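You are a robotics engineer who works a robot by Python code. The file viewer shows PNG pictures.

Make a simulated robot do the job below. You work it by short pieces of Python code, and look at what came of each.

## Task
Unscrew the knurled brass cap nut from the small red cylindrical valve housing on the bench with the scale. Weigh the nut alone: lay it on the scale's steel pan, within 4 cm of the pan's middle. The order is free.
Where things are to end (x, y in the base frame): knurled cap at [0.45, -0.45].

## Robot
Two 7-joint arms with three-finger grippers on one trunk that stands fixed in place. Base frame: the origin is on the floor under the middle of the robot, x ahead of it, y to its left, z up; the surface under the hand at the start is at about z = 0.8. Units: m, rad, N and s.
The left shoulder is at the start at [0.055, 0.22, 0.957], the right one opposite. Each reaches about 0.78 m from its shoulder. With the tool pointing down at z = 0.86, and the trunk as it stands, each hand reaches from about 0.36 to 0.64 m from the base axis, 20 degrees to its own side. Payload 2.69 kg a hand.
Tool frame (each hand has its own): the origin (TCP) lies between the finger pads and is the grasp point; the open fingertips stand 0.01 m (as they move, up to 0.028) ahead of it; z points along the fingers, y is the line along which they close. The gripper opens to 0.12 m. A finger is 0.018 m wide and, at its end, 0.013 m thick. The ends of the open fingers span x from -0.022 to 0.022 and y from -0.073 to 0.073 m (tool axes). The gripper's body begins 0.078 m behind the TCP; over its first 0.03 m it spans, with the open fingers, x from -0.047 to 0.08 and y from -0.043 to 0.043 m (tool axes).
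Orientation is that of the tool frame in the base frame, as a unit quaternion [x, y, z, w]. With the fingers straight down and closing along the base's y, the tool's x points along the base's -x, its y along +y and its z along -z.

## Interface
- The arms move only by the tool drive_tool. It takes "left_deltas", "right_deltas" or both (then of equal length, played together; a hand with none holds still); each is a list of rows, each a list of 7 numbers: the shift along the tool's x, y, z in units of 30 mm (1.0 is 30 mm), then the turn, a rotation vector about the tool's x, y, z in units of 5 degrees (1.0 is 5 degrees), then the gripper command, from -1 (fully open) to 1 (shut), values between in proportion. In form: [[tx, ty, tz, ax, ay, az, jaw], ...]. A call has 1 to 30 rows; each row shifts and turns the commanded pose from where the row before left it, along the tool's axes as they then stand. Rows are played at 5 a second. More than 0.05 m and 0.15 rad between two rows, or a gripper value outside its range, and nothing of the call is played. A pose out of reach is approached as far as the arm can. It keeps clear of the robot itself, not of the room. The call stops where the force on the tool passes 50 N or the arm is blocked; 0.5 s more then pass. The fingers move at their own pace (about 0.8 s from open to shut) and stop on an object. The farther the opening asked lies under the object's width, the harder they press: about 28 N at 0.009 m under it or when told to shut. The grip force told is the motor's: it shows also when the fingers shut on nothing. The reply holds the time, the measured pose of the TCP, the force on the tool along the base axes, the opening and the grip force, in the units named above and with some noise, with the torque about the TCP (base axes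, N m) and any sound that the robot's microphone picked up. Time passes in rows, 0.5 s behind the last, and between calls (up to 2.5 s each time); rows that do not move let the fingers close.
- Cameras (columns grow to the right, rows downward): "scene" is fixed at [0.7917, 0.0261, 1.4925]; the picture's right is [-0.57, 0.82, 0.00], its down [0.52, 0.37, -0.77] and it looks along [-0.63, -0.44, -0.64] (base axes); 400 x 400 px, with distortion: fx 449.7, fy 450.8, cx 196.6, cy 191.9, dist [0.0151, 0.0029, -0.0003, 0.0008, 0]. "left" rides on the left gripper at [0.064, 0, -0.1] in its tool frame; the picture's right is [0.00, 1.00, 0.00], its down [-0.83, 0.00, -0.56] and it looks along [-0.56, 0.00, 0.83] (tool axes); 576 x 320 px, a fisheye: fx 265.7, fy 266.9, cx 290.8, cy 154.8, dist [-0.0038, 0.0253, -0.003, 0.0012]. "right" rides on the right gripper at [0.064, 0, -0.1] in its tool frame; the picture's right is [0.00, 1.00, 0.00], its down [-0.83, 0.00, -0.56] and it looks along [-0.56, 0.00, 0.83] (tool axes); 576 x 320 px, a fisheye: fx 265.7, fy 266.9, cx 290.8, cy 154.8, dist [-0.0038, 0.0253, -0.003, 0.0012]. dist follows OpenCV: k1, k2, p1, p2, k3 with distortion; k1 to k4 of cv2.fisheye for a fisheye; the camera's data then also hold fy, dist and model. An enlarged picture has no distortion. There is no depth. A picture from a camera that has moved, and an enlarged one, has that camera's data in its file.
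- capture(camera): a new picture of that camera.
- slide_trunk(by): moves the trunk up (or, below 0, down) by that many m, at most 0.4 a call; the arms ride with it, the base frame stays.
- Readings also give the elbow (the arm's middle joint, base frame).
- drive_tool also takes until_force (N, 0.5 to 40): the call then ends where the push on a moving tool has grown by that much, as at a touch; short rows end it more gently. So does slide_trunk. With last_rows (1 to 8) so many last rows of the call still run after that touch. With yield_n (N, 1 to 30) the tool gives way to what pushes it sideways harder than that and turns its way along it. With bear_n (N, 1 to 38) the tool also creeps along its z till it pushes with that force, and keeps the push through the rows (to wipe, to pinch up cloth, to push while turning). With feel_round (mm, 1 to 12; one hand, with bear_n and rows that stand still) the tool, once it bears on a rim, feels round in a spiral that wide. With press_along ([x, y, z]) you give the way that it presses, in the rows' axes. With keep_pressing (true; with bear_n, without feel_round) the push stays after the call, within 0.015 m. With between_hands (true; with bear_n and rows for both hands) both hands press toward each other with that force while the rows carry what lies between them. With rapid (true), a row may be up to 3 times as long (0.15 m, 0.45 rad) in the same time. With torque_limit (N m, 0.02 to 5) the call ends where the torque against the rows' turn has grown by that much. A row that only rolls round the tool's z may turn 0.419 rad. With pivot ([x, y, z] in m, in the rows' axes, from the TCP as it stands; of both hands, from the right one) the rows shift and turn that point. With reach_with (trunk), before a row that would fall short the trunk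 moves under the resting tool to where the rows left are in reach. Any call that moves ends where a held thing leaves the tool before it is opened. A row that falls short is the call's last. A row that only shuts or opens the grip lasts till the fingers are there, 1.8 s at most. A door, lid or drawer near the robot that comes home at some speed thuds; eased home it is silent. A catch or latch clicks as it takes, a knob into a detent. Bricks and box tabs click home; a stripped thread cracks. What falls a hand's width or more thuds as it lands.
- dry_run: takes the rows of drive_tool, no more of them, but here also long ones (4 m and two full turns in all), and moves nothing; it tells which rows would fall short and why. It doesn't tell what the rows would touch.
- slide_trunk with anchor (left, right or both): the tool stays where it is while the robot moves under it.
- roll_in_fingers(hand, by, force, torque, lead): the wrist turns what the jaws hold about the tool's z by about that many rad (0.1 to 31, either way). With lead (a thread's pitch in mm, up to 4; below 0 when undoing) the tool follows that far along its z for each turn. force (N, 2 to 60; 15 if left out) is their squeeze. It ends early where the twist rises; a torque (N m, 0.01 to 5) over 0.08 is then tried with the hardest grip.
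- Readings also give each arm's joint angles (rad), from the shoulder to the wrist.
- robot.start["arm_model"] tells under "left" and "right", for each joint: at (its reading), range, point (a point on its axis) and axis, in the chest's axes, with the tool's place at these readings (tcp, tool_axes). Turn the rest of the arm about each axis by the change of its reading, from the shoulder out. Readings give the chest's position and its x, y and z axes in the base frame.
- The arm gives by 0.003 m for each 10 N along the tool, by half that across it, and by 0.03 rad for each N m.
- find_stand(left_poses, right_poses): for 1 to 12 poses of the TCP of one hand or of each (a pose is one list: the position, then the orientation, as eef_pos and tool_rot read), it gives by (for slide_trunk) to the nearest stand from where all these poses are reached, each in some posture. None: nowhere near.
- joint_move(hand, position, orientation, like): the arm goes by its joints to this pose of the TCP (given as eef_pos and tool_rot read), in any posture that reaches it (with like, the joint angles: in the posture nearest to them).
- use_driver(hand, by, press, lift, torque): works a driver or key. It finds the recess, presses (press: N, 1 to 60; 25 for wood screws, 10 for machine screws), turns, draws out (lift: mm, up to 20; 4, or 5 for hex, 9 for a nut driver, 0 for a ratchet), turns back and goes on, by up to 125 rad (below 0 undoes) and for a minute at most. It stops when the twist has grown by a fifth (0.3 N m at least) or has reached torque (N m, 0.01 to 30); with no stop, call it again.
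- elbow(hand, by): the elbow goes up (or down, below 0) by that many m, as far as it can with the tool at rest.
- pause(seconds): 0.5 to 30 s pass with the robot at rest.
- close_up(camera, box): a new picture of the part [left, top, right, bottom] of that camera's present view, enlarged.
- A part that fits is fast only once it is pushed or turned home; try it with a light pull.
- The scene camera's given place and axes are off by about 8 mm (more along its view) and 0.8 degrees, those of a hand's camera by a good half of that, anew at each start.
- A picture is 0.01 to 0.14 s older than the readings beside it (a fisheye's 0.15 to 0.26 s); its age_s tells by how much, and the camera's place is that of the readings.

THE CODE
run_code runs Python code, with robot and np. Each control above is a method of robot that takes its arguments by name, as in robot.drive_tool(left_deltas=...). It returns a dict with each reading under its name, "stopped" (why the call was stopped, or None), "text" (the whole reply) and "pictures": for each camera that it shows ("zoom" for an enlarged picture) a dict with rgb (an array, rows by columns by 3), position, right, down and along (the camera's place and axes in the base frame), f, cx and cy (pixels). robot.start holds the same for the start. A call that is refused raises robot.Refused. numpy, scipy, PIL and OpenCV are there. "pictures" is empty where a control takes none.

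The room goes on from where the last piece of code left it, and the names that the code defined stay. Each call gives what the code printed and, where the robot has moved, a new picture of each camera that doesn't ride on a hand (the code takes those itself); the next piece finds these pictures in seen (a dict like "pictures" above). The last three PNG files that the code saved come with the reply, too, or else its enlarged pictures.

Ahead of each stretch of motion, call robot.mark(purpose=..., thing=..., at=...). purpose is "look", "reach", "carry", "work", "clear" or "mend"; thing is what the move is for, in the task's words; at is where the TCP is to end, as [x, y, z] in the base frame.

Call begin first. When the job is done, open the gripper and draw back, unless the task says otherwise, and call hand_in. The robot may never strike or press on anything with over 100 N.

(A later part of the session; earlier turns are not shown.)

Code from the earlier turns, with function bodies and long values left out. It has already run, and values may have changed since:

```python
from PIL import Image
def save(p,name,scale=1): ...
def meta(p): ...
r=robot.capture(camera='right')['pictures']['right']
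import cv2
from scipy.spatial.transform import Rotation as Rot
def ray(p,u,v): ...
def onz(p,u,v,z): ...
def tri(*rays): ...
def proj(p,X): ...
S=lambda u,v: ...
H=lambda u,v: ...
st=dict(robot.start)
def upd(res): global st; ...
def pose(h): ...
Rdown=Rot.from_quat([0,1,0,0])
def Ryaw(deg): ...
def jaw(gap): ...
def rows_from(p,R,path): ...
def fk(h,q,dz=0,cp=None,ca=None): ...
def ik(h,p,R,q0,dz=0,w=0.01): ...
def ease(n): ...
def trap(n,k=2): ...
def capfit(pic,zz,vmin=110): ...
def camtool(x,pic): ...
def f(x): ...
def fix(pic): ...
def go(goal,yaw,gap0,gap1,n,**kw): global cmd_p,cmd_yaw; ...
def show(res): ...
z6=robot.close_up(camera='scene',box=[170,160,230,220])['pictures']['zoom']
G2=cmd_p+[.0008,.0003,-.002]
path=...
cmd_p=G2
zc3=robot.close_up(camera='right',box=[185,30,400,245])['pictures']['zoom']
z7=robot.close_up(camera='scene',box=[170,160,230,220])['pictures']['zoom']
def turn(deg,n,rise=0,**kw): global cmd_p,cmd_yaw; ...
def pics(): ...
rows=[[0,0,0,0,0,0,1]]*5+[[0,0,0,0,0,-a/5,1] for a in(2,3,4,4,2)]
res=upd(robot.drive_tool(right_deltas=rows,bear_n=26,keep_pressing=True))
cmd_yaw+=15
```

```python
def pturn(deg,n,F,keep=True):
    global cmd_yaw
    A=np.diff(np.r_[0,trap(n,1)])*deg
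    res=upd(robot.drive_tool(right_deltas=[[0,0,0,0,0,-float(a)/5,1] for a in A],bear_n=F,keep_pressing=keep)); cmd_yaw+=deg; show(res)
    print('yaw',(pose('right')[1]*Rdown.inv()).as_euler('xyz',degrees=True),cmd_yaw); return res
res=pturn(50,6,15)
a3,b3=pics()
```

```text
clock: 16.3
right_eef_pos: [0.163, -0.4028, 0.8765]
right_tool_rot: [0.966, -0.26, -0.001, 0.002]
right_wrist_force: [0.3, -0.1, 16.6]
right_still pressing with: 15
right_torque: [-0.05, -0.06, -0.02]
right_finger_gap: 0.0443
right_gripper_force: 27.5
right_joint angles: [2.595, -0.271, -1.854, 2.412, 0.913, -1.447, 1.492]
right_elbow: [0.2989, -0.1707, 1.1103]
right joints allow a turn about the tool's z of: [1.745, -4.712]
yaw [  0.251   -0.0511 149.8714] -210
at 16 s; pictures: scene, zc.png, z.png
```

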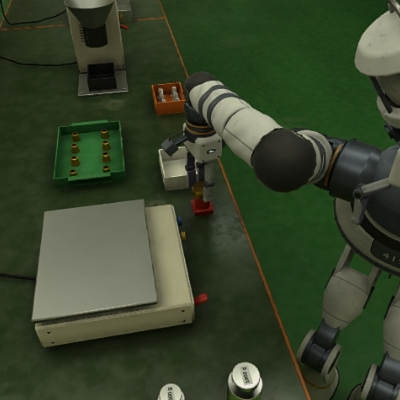

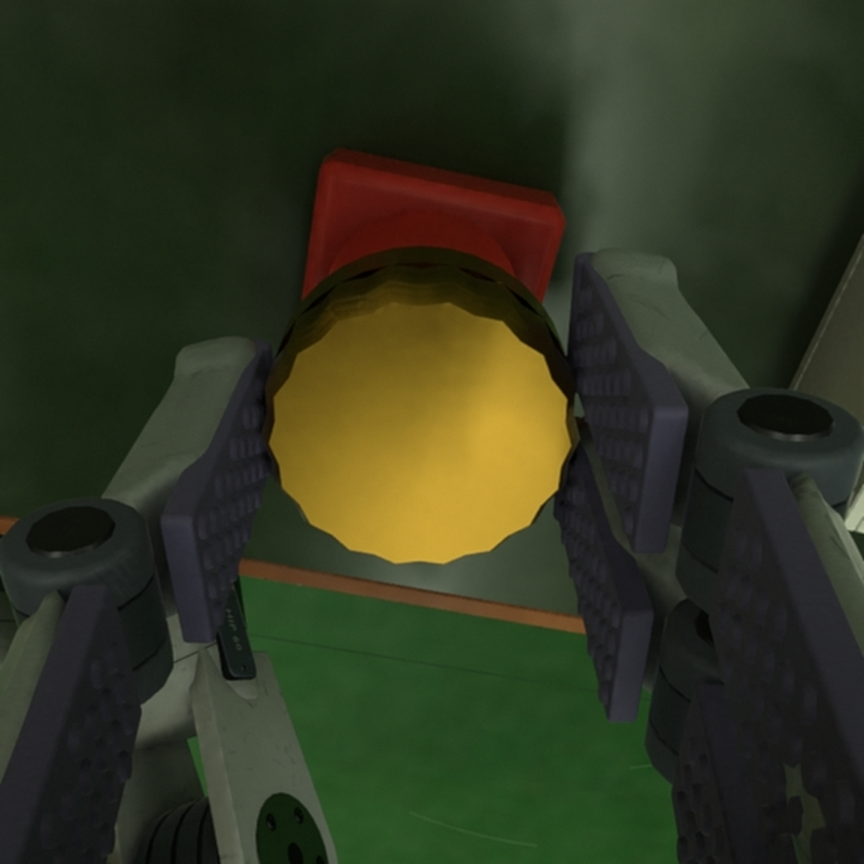

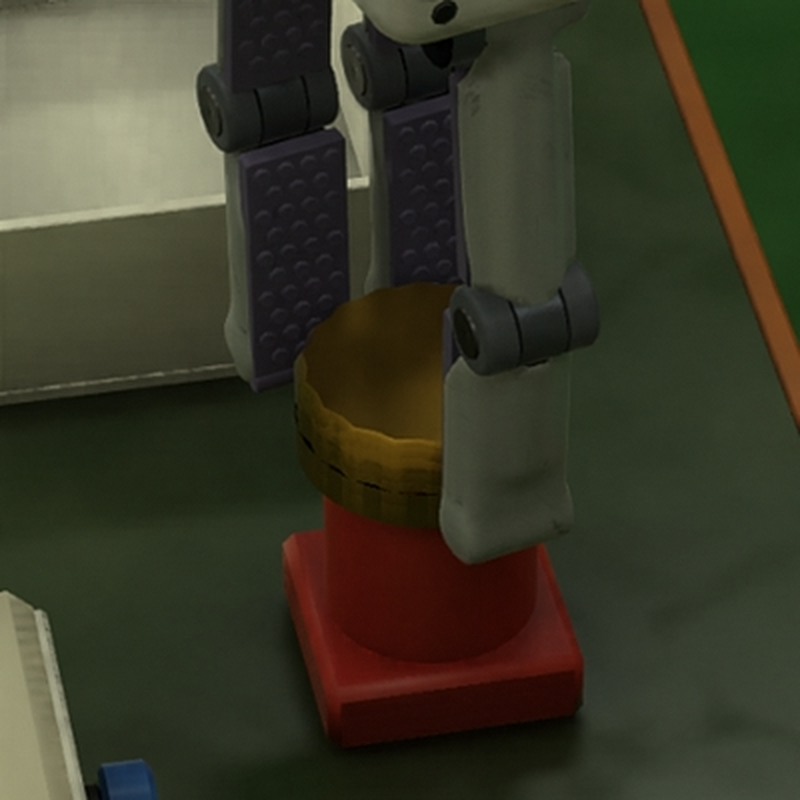

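```python
res=pturn(262,22,9)
a4,b4=pics()
```

```text
clock: 21.2
right_eef_pos: [0.1631, -0.4025, 0.8791]
right_tool_rot: [-0.439, 0.899, 0.001, 0.001]
right_wrist_force: [-0.1, -0.8, 11.1]
right_still pressing with: 9
right_torque: [0.04, 0.06, -0.03]
right_finger_gap: 0.0443
right_gripper_force: 26.8
right_joint angles: [2.981, -0.321, -1.567, 2.403, 0.716, -1.171, -2.803]
right_elbow: [0.2305, -0.1556, 1.1811]
right joints allow a turn about the tool's z of: [6.283, -0.175]
yaw [ 0.0527 -0.1532 52.0543] 52
at 21 s; pictures: scene, zc.png, z.png
```

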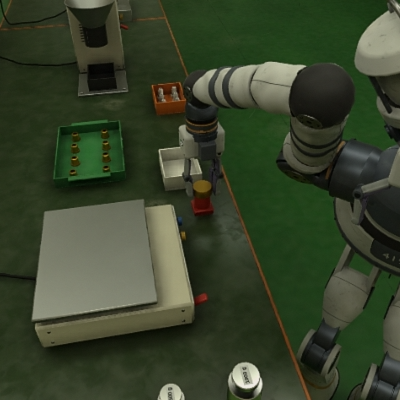

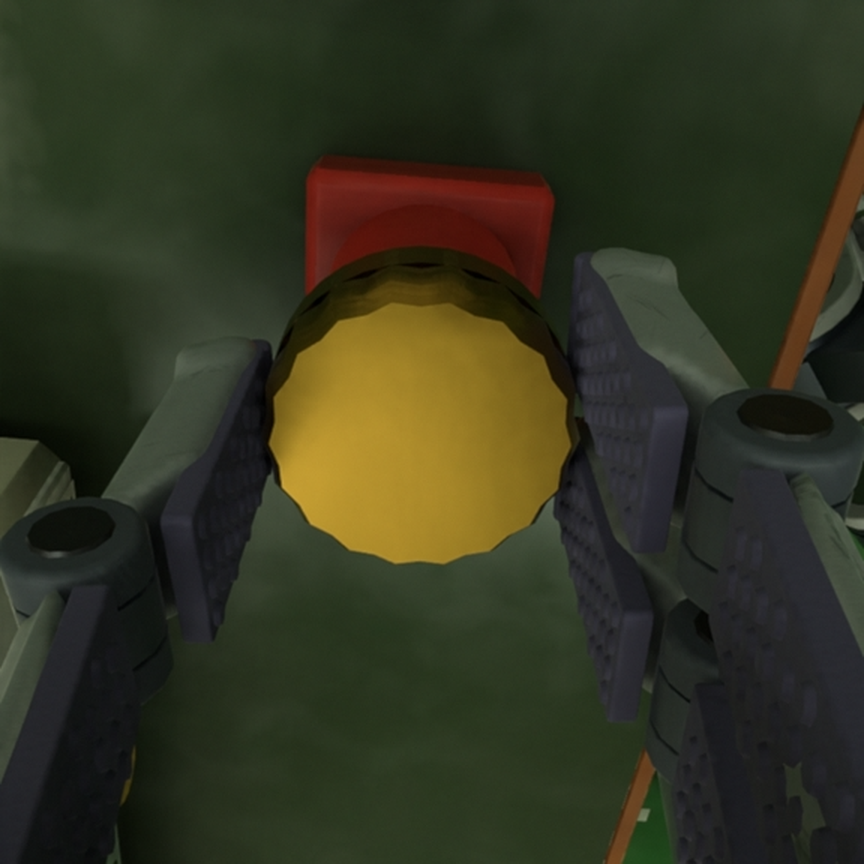

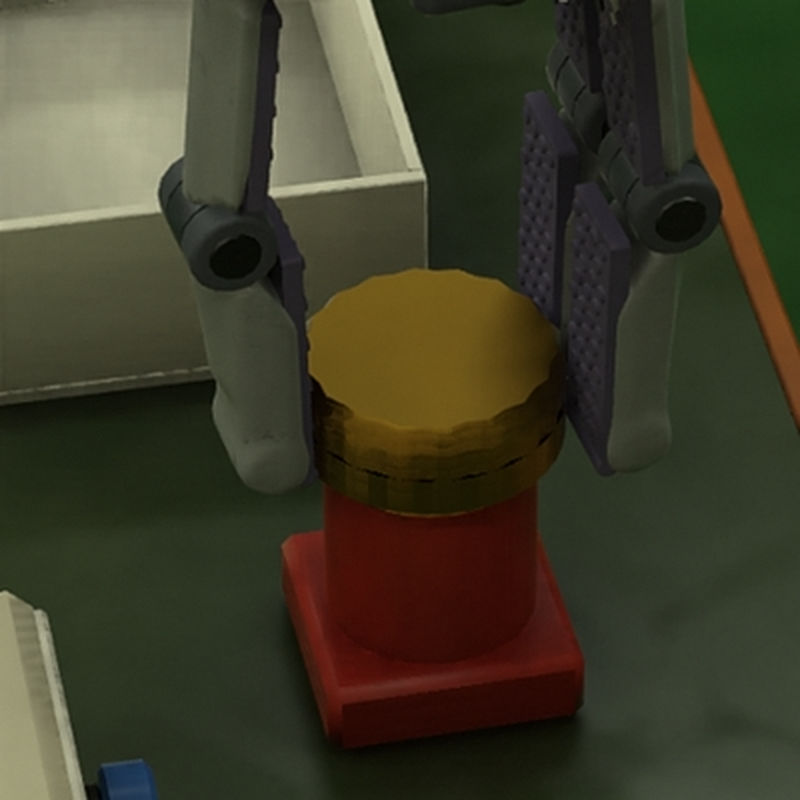

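```python
robot.mark(purpose='work',thing='knurled brass cap nut',at=[.1631,-.4027,.884])
res=upd(robot.drive_tool(right_deltas=[[0,0,-d/30,0,0,0,1] for d in(1.5,2,1.5)]+[[0,0,0,0,0,0,1]]*2)); show(res)
a5,b5=pics()
```

```text
clock: 22.2
right_eef_pos: [0.163, -0.4029, 0.8802]
right_tool_rot: [-0.44, 0.898, 0.001, 0.0]
right_wrist_force: [0.2, 0.5, -1.1]
right_mean force: [0.33, 0.3, -1.17]
right_torque: [-0.02, 0.0, 0.0]
right_finger_gap: 0.0443
right_gripper_force: 27.6
right_joint angles: [2.911, -0.323, -1.63, 2.402, 0.752, -1.227, -2.862]
right_elbow: [0.2433, -0.1562, 1.1713]
right joints allow a turn about the tool's z of: [6.283, -0.175]
at 22 s; pictures: scene, zc.png, z.png
```

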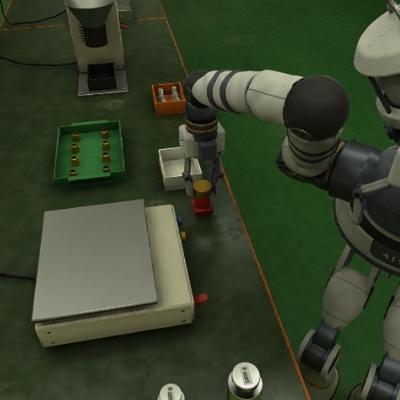

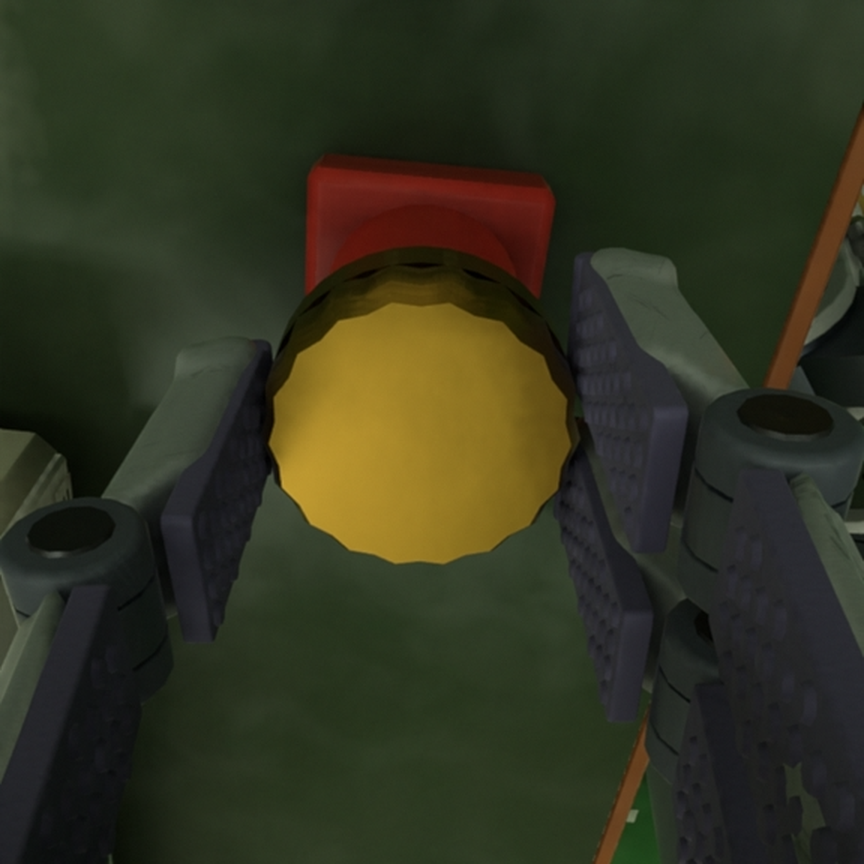

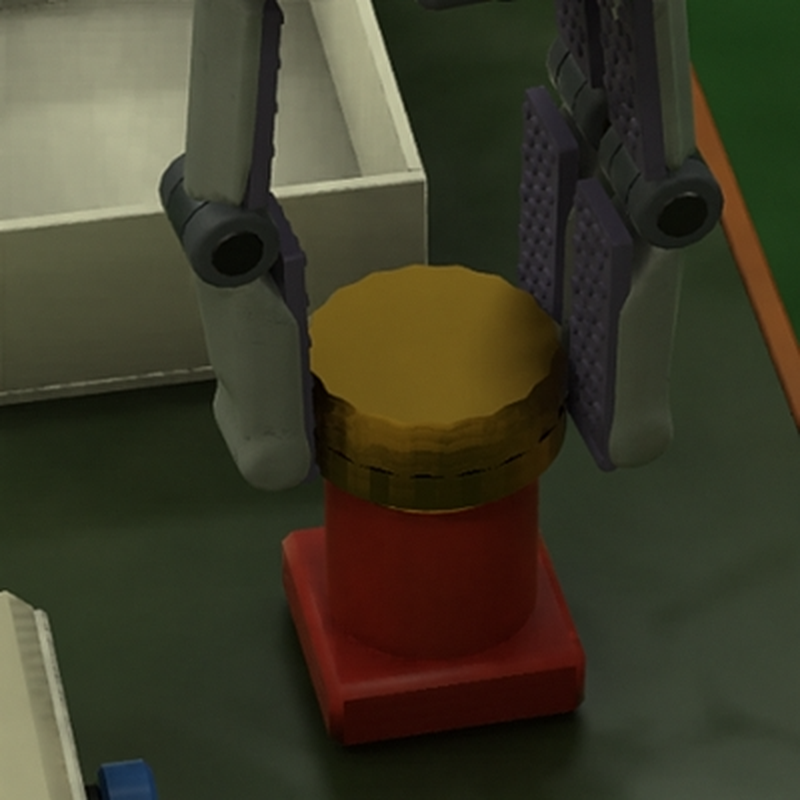

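```python
def shift(A,B,box):
    x0,y0,x1,y1=[v//2 for v in box]
    a=np.asarray(A['rgb']).astype(np.float32)[...,0]; b=np.asarray(B['rgb']).astype(np.float32)[...,0]
    W=np.array([[1,0,x0],[0,1,y0]],np.float32)
    cc,W=cv2.findTransformECC(a[y0:y1,x0:x1].copy(),b,W,cv2.MOTION_TRANSLATION,(3,100,1e-6),None,3)
    return (W[:,2]-[x0,y0])*2,round(cc,3)
print('foot',shift(b4,b5,(270,560,600,750)),'cap',shift(b4,b5,(340,390,540,490)),'bin',shift(b4,b5,(0,180,150,420)))
print('foot vs first',shift(z6,b4,(270,600,600,750)))
im=np.hstack([np.asarray(b['rgb'])[220:390,130:310] for b in(b4,b5)]); Image.fromarray(np.clip(im*2.0,0,255).astype(np.uint8)).resize((1440,680),Image.LANCZOS).save('cmp.png')
```

```text
foot (array([ 0.8578, -3.2984]), 0.995) cap (array([ 1.6967, -4.2656]), 0.998) bin (array([-0.1344, -0.0026]), 1.0)
foot vs first (array([2.1641, 2.5289]), 0.985)
at 22 s; pictures: cmp.png
```

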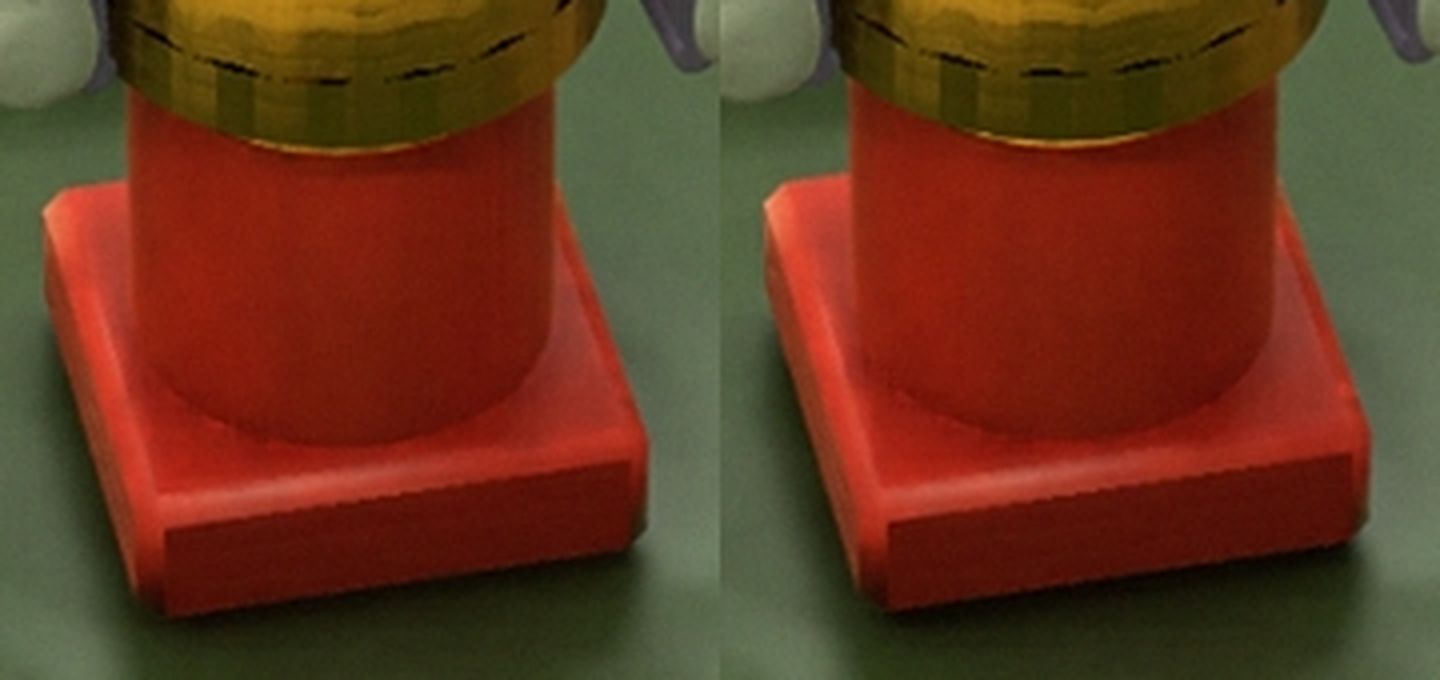

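```python
def regrip(deg,down_mm,n):
    global cmd_yaw
    jo=jaw(.060)
    A=np.diff(np.r_[0,trap(n,2)])*deg
    rows=[[0,0,down_mm/30,0,0,0,1],[0,0,0,0,0,0,jo]]+[[0,0,0,0,0,float(a)/5,jo] for a in A]
    d=robot.dry_run(right_deltas=rows)['text']; print(d)
    assert d.startswith('every')
    res=upd(robot.drive_tool(right_deltas=rows)); cmd_yaw-=deg; show(res); return res
robot.mark(purpose='work',thing='knurled brass cap nut',at=[.1631,-.4027,.8795])
res=regrip(322,1.0,18)
a6,b6=pics()
print(shift(b4,b6,(270,600,600,750)))
```

```text
every row is in reach
clock: 27.0
right_eef_pos: [0.1635, -0.4029, 0.8799]
right_tool_rot: [0.708, -0.707, 0.0, -0.001]
right_wrist_force: [0.5, 0.6, 0.1]
right_torque: [0.03, 0.02, -0.03]
right_finger_gap: 0.0606
right_gripper_force: 0.1
right_joint angles: [2.299, -0.145, -2.084, 2.405, 1.0, -1.738, 2.339]
right_elbow: [0.3342, -0.2011, 1.0401]
right joints allow a turn about the tool's z of: [0.698, -5.76]
(array([-0.916 ,  0.3383]), 0.988)
at 27 s; pictures: scene, zc.png, z.png
```

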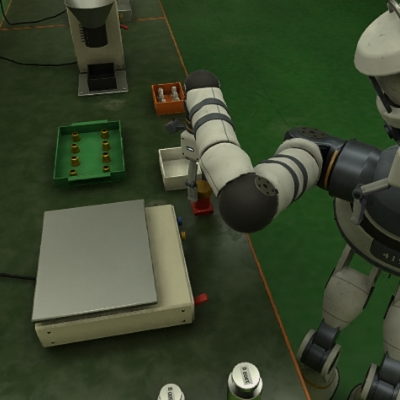

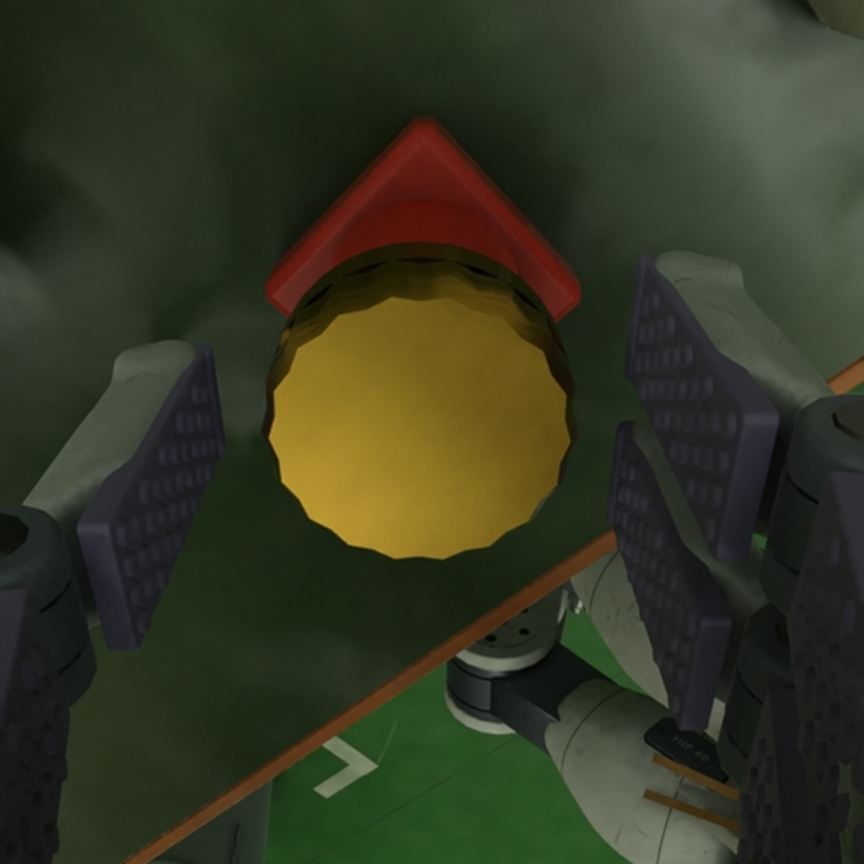

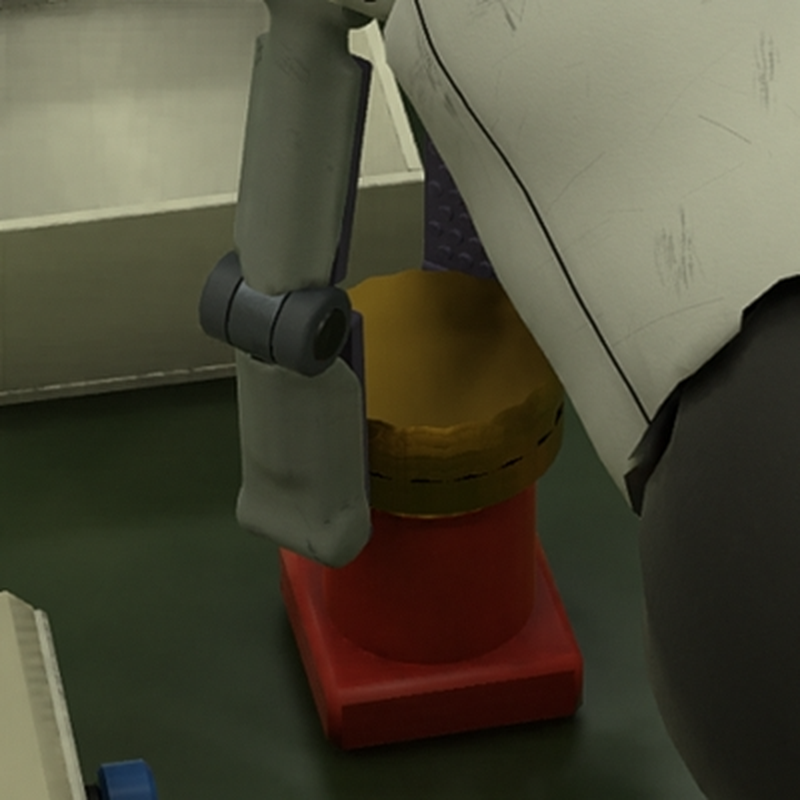

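```python
res=upd(robot.drive_tool(right_deltas=[[0,0,0,0,0,0,1]])); print(st['right_finger_gap'],st['right_gripper_force'],st['right_eef_pos'])
A=np.diff(np.r_[0,trap(16,1)])*180
res=upd(robot.drive_tool(right_deltas=[[0,0,0,0,0,0,1]]*3+[[0,0,0,0,0,-float(a)/5,1] for a in A],bear_n=8,keep_pressing=True)); cmd_yaw+=180; show(res)
a7,b7=pics()
```

```text
0.0442 27.8 [0.1633, -0.403, 0.8801]
clock: 32.5
right_eef_pos: [0.1635, -0.4033, 0.8804]
right_tool_rot: [0.707, 0.707, -0.001, 0.0]
right_wrist_force: [0.9, 0.8, 5.2]
right_still pressing with: 8
right_torque: [0.08, 0.02, 0.01]
right_finger_gap: 0.0442
right_gripper_force: 27.7
right_joint angles: [2.981, -0.325, -1.571, 2.402, 0.714, -1.173, -0.323]
right_elbow: [0.2246, -0.1535, 1.1839]
right joints allow a turn about the tool's z of: [3.84, -2.618]
at 33 s; pictures: scene, zc.png, z.png
```

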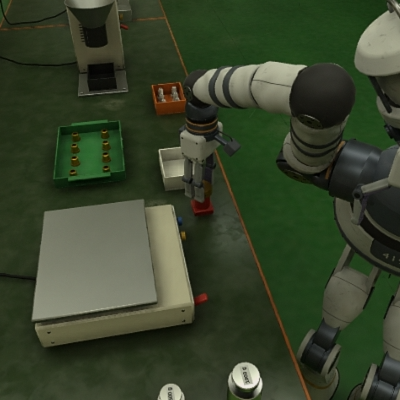

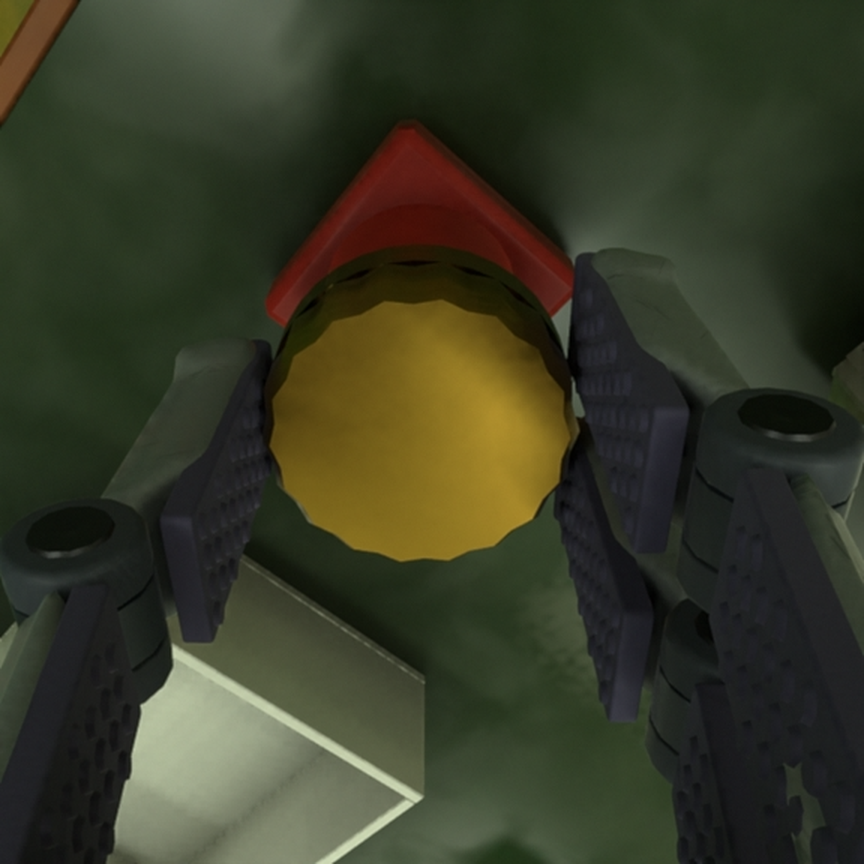

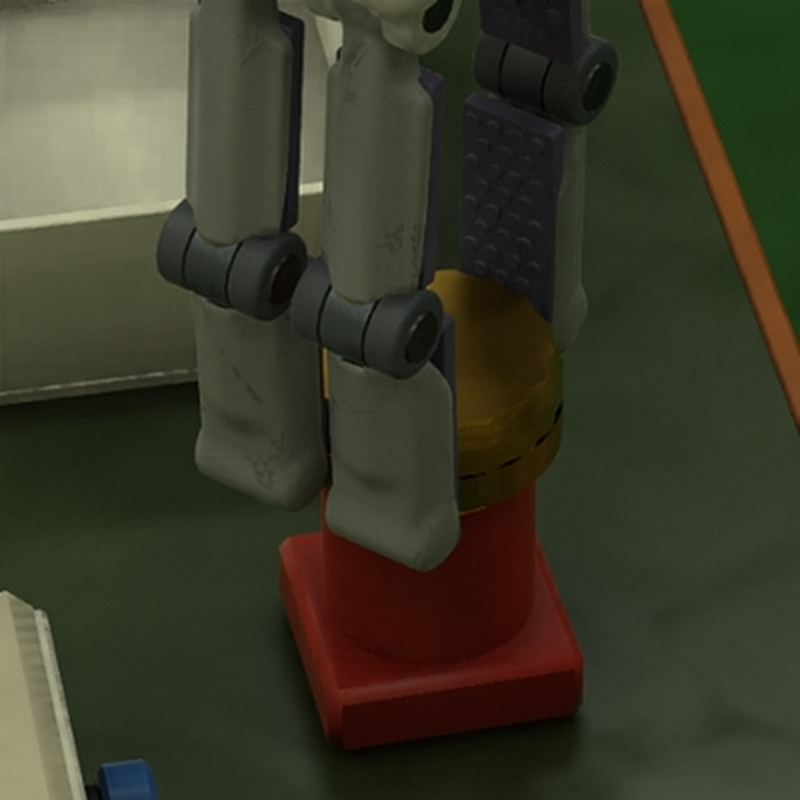

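```python
robot.mark(purpose='carry',thing='knurled brass cap nut',at=[.1633,-.403,.884])
res=upd(robot.drive_tool(right_deltas=[[0,0,-d/30,0,0,0,1] for d in(1.5,2,2)])); show(res)
a8,b8=pics()
sh=shift(b7,b8,(270,600,600,750)); print('foot',sh,'cap',shift(b7,b8,(460,380,560,490)))
```

```text
clock: 33.6
right_eef_pos: [0.1645, -0.403, 0.8829]
right_tool_rot: [0.706, 0.708, -0.001, 0.0]
right_wrist_force: [-0.2, 0.6, -0.2]
right_torque: [-0.03, 0.01, -0.01]
right_finger_gap: 0.0442
right_gripper_force: 28.1
right_joint angles: [2.906, -0.328, -1.634, 2.398, 0.752, -1.232, -0.38]
right_elbow: [0.2421, -0.1568, 1.175]
right joints allow a turn about the tool's z of: [3.84, -2.618]
foot (array([ 0.2122, -0.0498]), 0.998) cap (array([  0.8313, -10.38  ]), 0.986)
at 34 s; pictures: scene, zc.png, z.png
```

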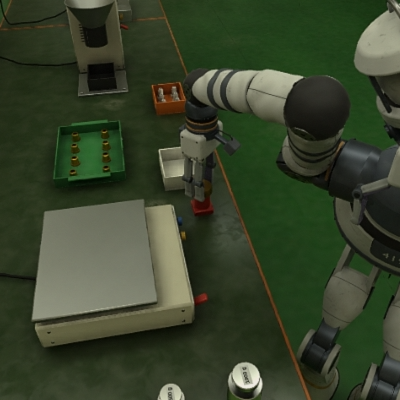

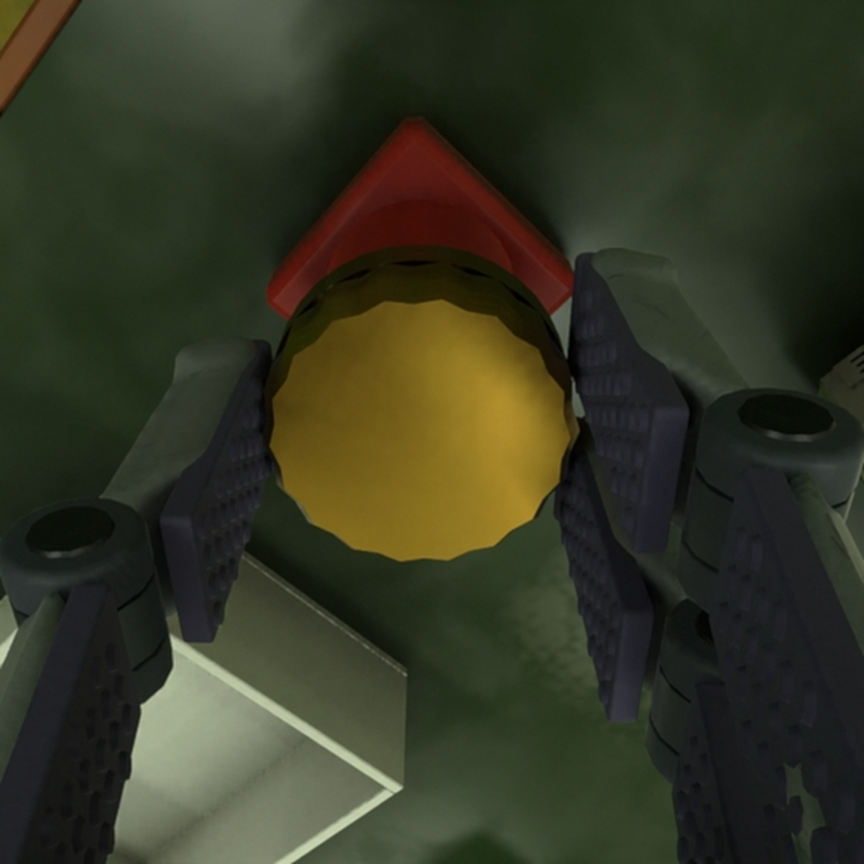

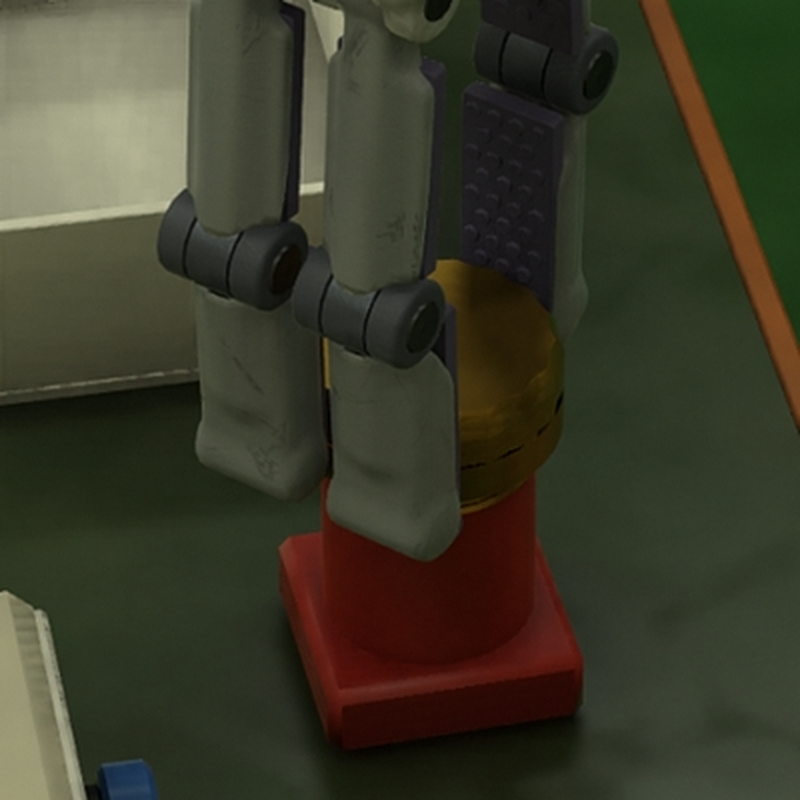

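```python
for zz in(.88,.885,.89):
    C=np.array([onz(fix(r),*H(*b),zz) for b in[(518,77),(345,290),(590,467),(777,342)]]); print(zz,C.mean(0),np.linalg.norm(C-np.roll(C,1,0),axis=1))
from scipy.interpolate import PchipInterpolator
cmd_p=np.array([.1637,-.403,.883]); print(cmd_yaw)
W=np.array([cmd_p,cmd_p+[0,0,.015],cmd_p+[0,0,.035],[.18,-.4057,.952],[.225,-.413,.972],[.31,-.427,.977],[.40,-.441,.968],[.438,-.4465,.952],[.448,-.448,.933]])
sarc=np.r_[0,np.cumsum(np.linalg.norm(np.diff(W,axis=0),axis=1))]; cur=PchipInterpolator(sarc/sarc[-1],W)
n=24
path=[(cur(t),Ryaw(cmd_yaw),1) for t in ease(n)]
rows=rows_from(cmd_p,Ryaw(cmd_yaw),path)
d=robot.dry_run(right_deltas=rows+[[0,0,1,0,0,0,1]])['text']; print(d)
if d.startswith('every'):
    robot.mark(purpose='carry',thing='knurled brass cap nut',at=[.448,-.448,.933])
    res=upd(robot.drive_tool(right_deltas=rows)); cmd_p=W[-1]; show(res)
    r3=robot.capture(camera='right')['pictures']['right']; save(r3,'r.png',2)
    z9=robot.close_up(camera='scene',box=[20,140,230,350])['pictures']['zoom']; save(z9,'z.png',2.5)
```

```text
0.88 [ 0.4403 -0.4408  0.88  ] [0.2559 0.1894 0.247  0.1892]
0.885 [ 0.4371 -0.4406  0.885 ] [0.2517 0.1863 0.243  0.1861]
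0.89 [ 0.4339 -0.4404  0.89  ] [0.2475 0.1831 0.2389 0.183 ]
-90
every row is in reach
clock: 35.4
right_eef_pos: [0.1847, -0.4064, 0.9553]
right_tool_rot: [0.706, 0.708, -0.004, 0.001]
right_wrist_force: [-0.5, 0.0, -0.5]
right_torque: [0.01, -0.01, 0.01]
right_finger_gap: 0.0291
right_gripper_force: 3.5
right_joint angles: [2.655, -0.305, -1.981, 2.162, 0.768, -1.667, -0.456]
right_elbow: [0.2871, -0.1546, 1.128]
right joints allow a turn about the tool's z of: [3.665, -1.222]
stopped in row 8 (right hand): the held thing left the tool; the commanded pose is now the measured one
at 36 s; pictures: scene, r.png, z.png
```

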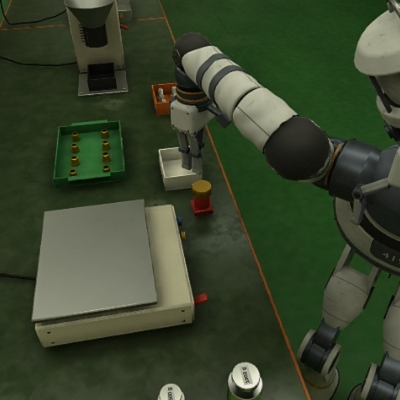

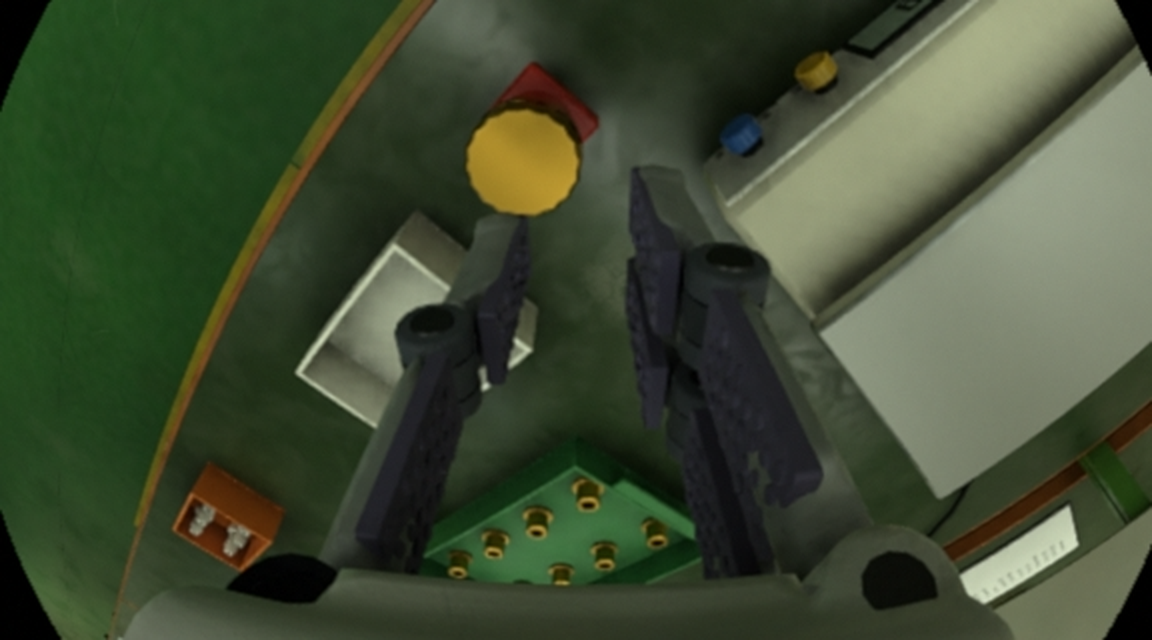

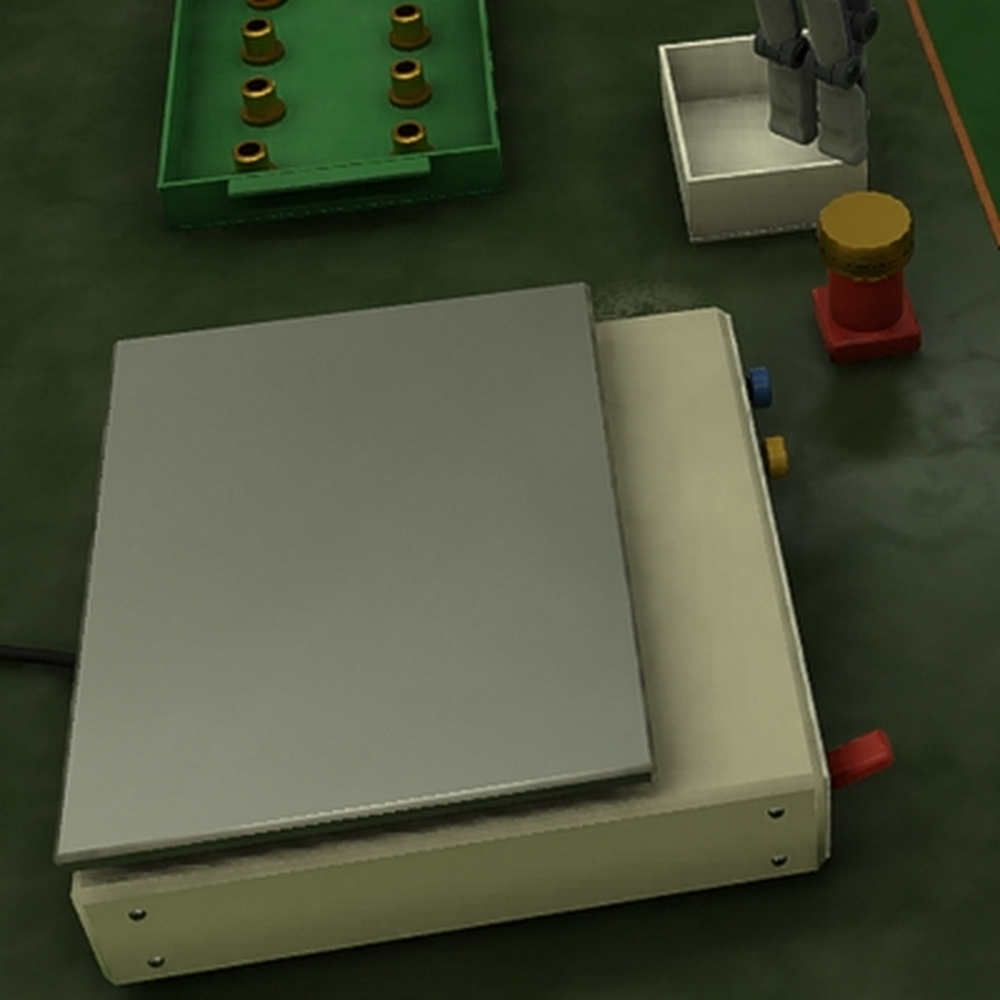

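```python
print(res['text'])
b9=robot.close_up(camera='scene',box=[170,160,230,220])['pictures']['zoom']; save(b9,'z.png',2.5)
a9=robot.close_up(camera='right',box=[215,20,315,120])['pictures']['zoom']; save(a9,'zc.png',1.5)
print('foot',shift(b8,b9,(270,600,600,750)),'cap vs b4',shift(b4,b9,(340,390,540,490)))
zf=fix(a9); print(zf['tcp'])
for zz in(.864,.868,.872,.876): print(zz,capfit(zf,zz))
```

```text
clock: 35.4
left_eef_pos: [0.2774, 0.0127, 1.047]
left_tool_rot: [0.0, 1.0, 0.0, 0.001]
left_wrist_force: [0.6, 0.3, -0.5]
left_torque: [-0.04, 0.03, -0.01]
left_finger_gap: 0.12
left_gripper_force: 0.0
left_joint angles: [2.927, 0.25, 1.672, 1.581, -0.698, -1.817, 1.494]
left_elbow: [0.2415, 0.2653, 1.1817]
right_eef_pos: [0.1847, -0.4064, 0.9553]
right_tool_rot: [0.706, 0.708, -0.004, 0.001]
right_wrist_force: [-0.5, 0.0, -0.5]
right_torque: [0.01, -0.01, 0.01]
right_finger_gap: 0.0291
right_gripper_force: 3.5
right_joint angles: [2.655, -0.305, -1.981, 2.162, 0.768, -1.667, -0.456]
right_elbow: [0.2871, -0.1546, 1.128]
right joints allow a turn about the tool's z of: [3.665, -1.222]
trunk travel left (down, up): [-0.33, 0.108]
chest position: [0.0381, 0.0004, 0.967]
chest axes: [[0.8834, -0.0001, -0.4687], [0.0, 1.0, 0.0], [0.4687, 0.0, 0.8834]]
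stopped in row 8 (right hand): the held thing left the tool; the commanded pose is now the measured one
foot (array([-2.9594, -1.3335]), 0.991) cap vs b4 (array([-3.0168, -1.8948]), 0.98)
[ 0.1855 -0.4058  0.9538]
0.864 (array([ 0.1645, -0.4031]), np.float64(0.040569331900045004), np.float64(0.0002810414536617617))
0.868 (array([ 0.1649, -0.4019]), np.float64(0.03971350509969843), np.float64(0.00027511276820434735))
0.872 (array([ 0.1654, -0.4007]), np.float64(0.03885767829933372), np.float64(0.00026918408274693187))
0.876 (array([ 0.1658, -0.3995]), np.float64(0.03800185149899636), np.float64(0.00026325539728951796))
at 36 s; pictures: z.png, zc.png
```

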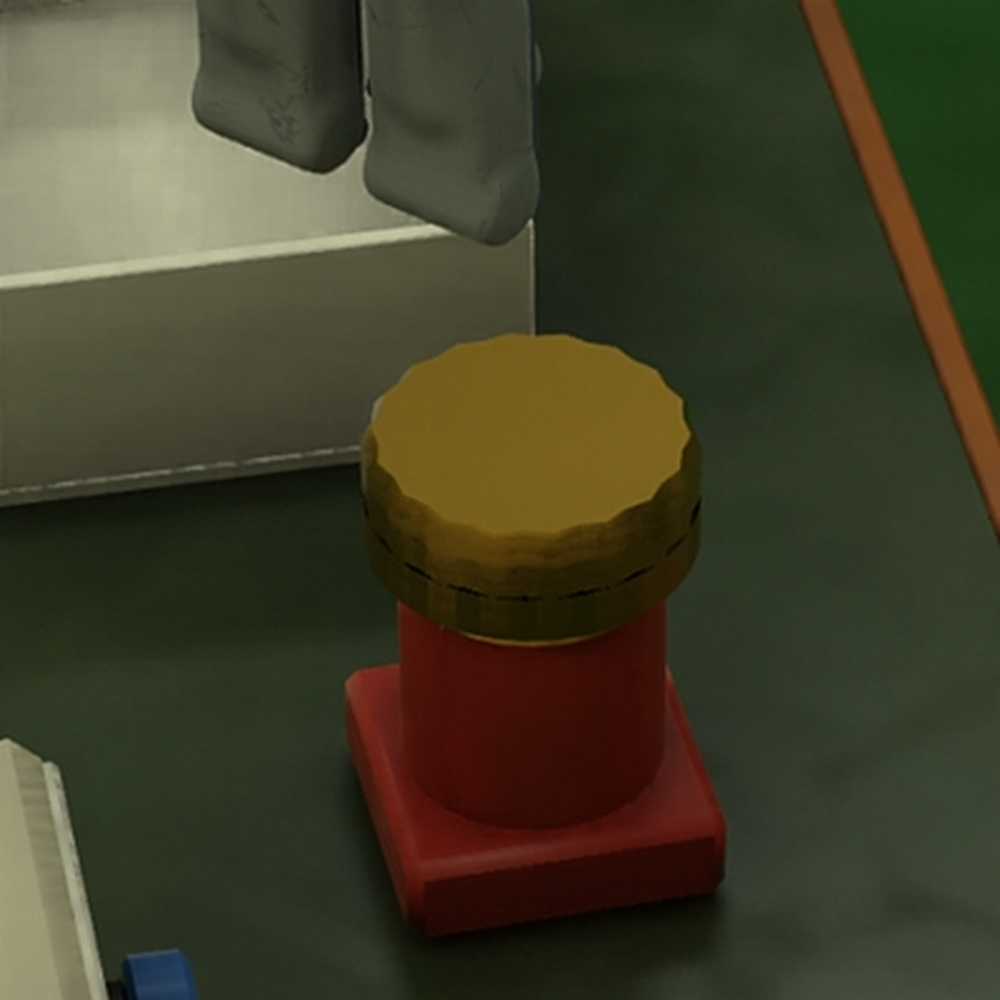

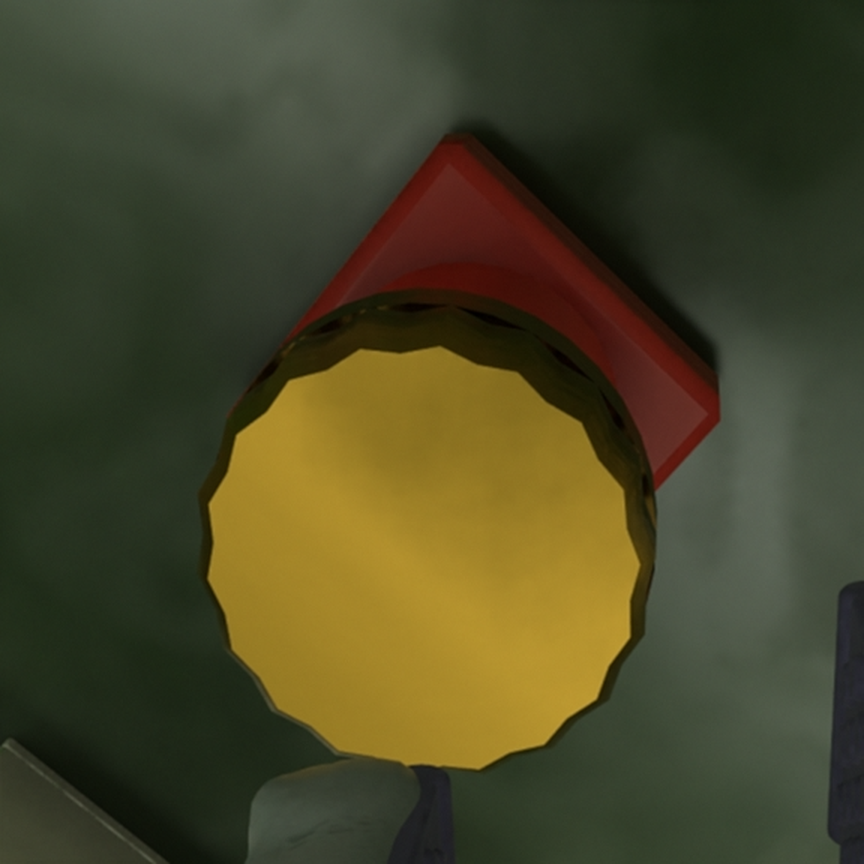

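```python
p0=np.array([.1851,-.4061,.9546]); R0=pose('right')[1]
G3=np.array([.1635,-.4036,.8795]); n=10
exy=np.r_[ease(7),np.ones(3)]
dR=(Ryaw(-90)*R0.inv()).as_rotvec()
path=[(np.r_[p0[:2]+(G3-p0)[:2]*a,p0[2]+(G3-p0)[2]*b],Rot.from_rotvec(dR*a)*R0,jaw(.066)) for a,b in zip(exy,ease(n))]
robot.mark(purpose='mend',thing='knurled brass cap nut',at=G3.tolist())
res=upd(robot.drive_tool(right_deltas=rows_from(p0,R0,path))); cmd_p=G3; cmd_yaw=-90; show(res)
a10,b10=pics()
for a in(a6,a7,a10):
    zf=fix(a); c=capfit(zf,zf['tcp'][2]-.0115,80); print(c,zf['Rt'].inv().apply(np.r_[c[0]-zf['tcp'][:2],0]))
```

```text
clock: 38.1
right_eef_pos: [0.1633, -0.4031, 0.881]
right_tool_rot: [0.706, 0.708, 0.0, -0.002]
right_wrist_force: [-0.2, 0.2, 0.2]
right_torque: [0.0, -0.03, -0.01]
right_finger_gap: 0.0654
right_gripper_force: 0.1
right_joint angles: [2.539, -0.246, -1.909, 2.396, 0.925, -1.513, -0.644]
right_elbow: [0.3038, -0.1751, 1.1011]
right joints allow a turn about the tool's z of: [3.84, -2.618]
(array([ 0.1641, -0.4025]), np.float64(0.039781851156428905), np.float64(0.0005187173986566968)) [0.0005 0.0003 0.    ]
(array([ 0.1645, -0.4026]), np.float64(0.03892369257819613), np.float64(0.000536368524776759)) [-0.0004  0.0002  0.    ]
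(array([ 0.1651, -0.4032]), np.float64(0.039330722553077305), np.float64(0.0002773311831595756)) [ 0.0003  0.0006 -0.    ]
at 38 s; pictures: scene, zc.png, z.png
```

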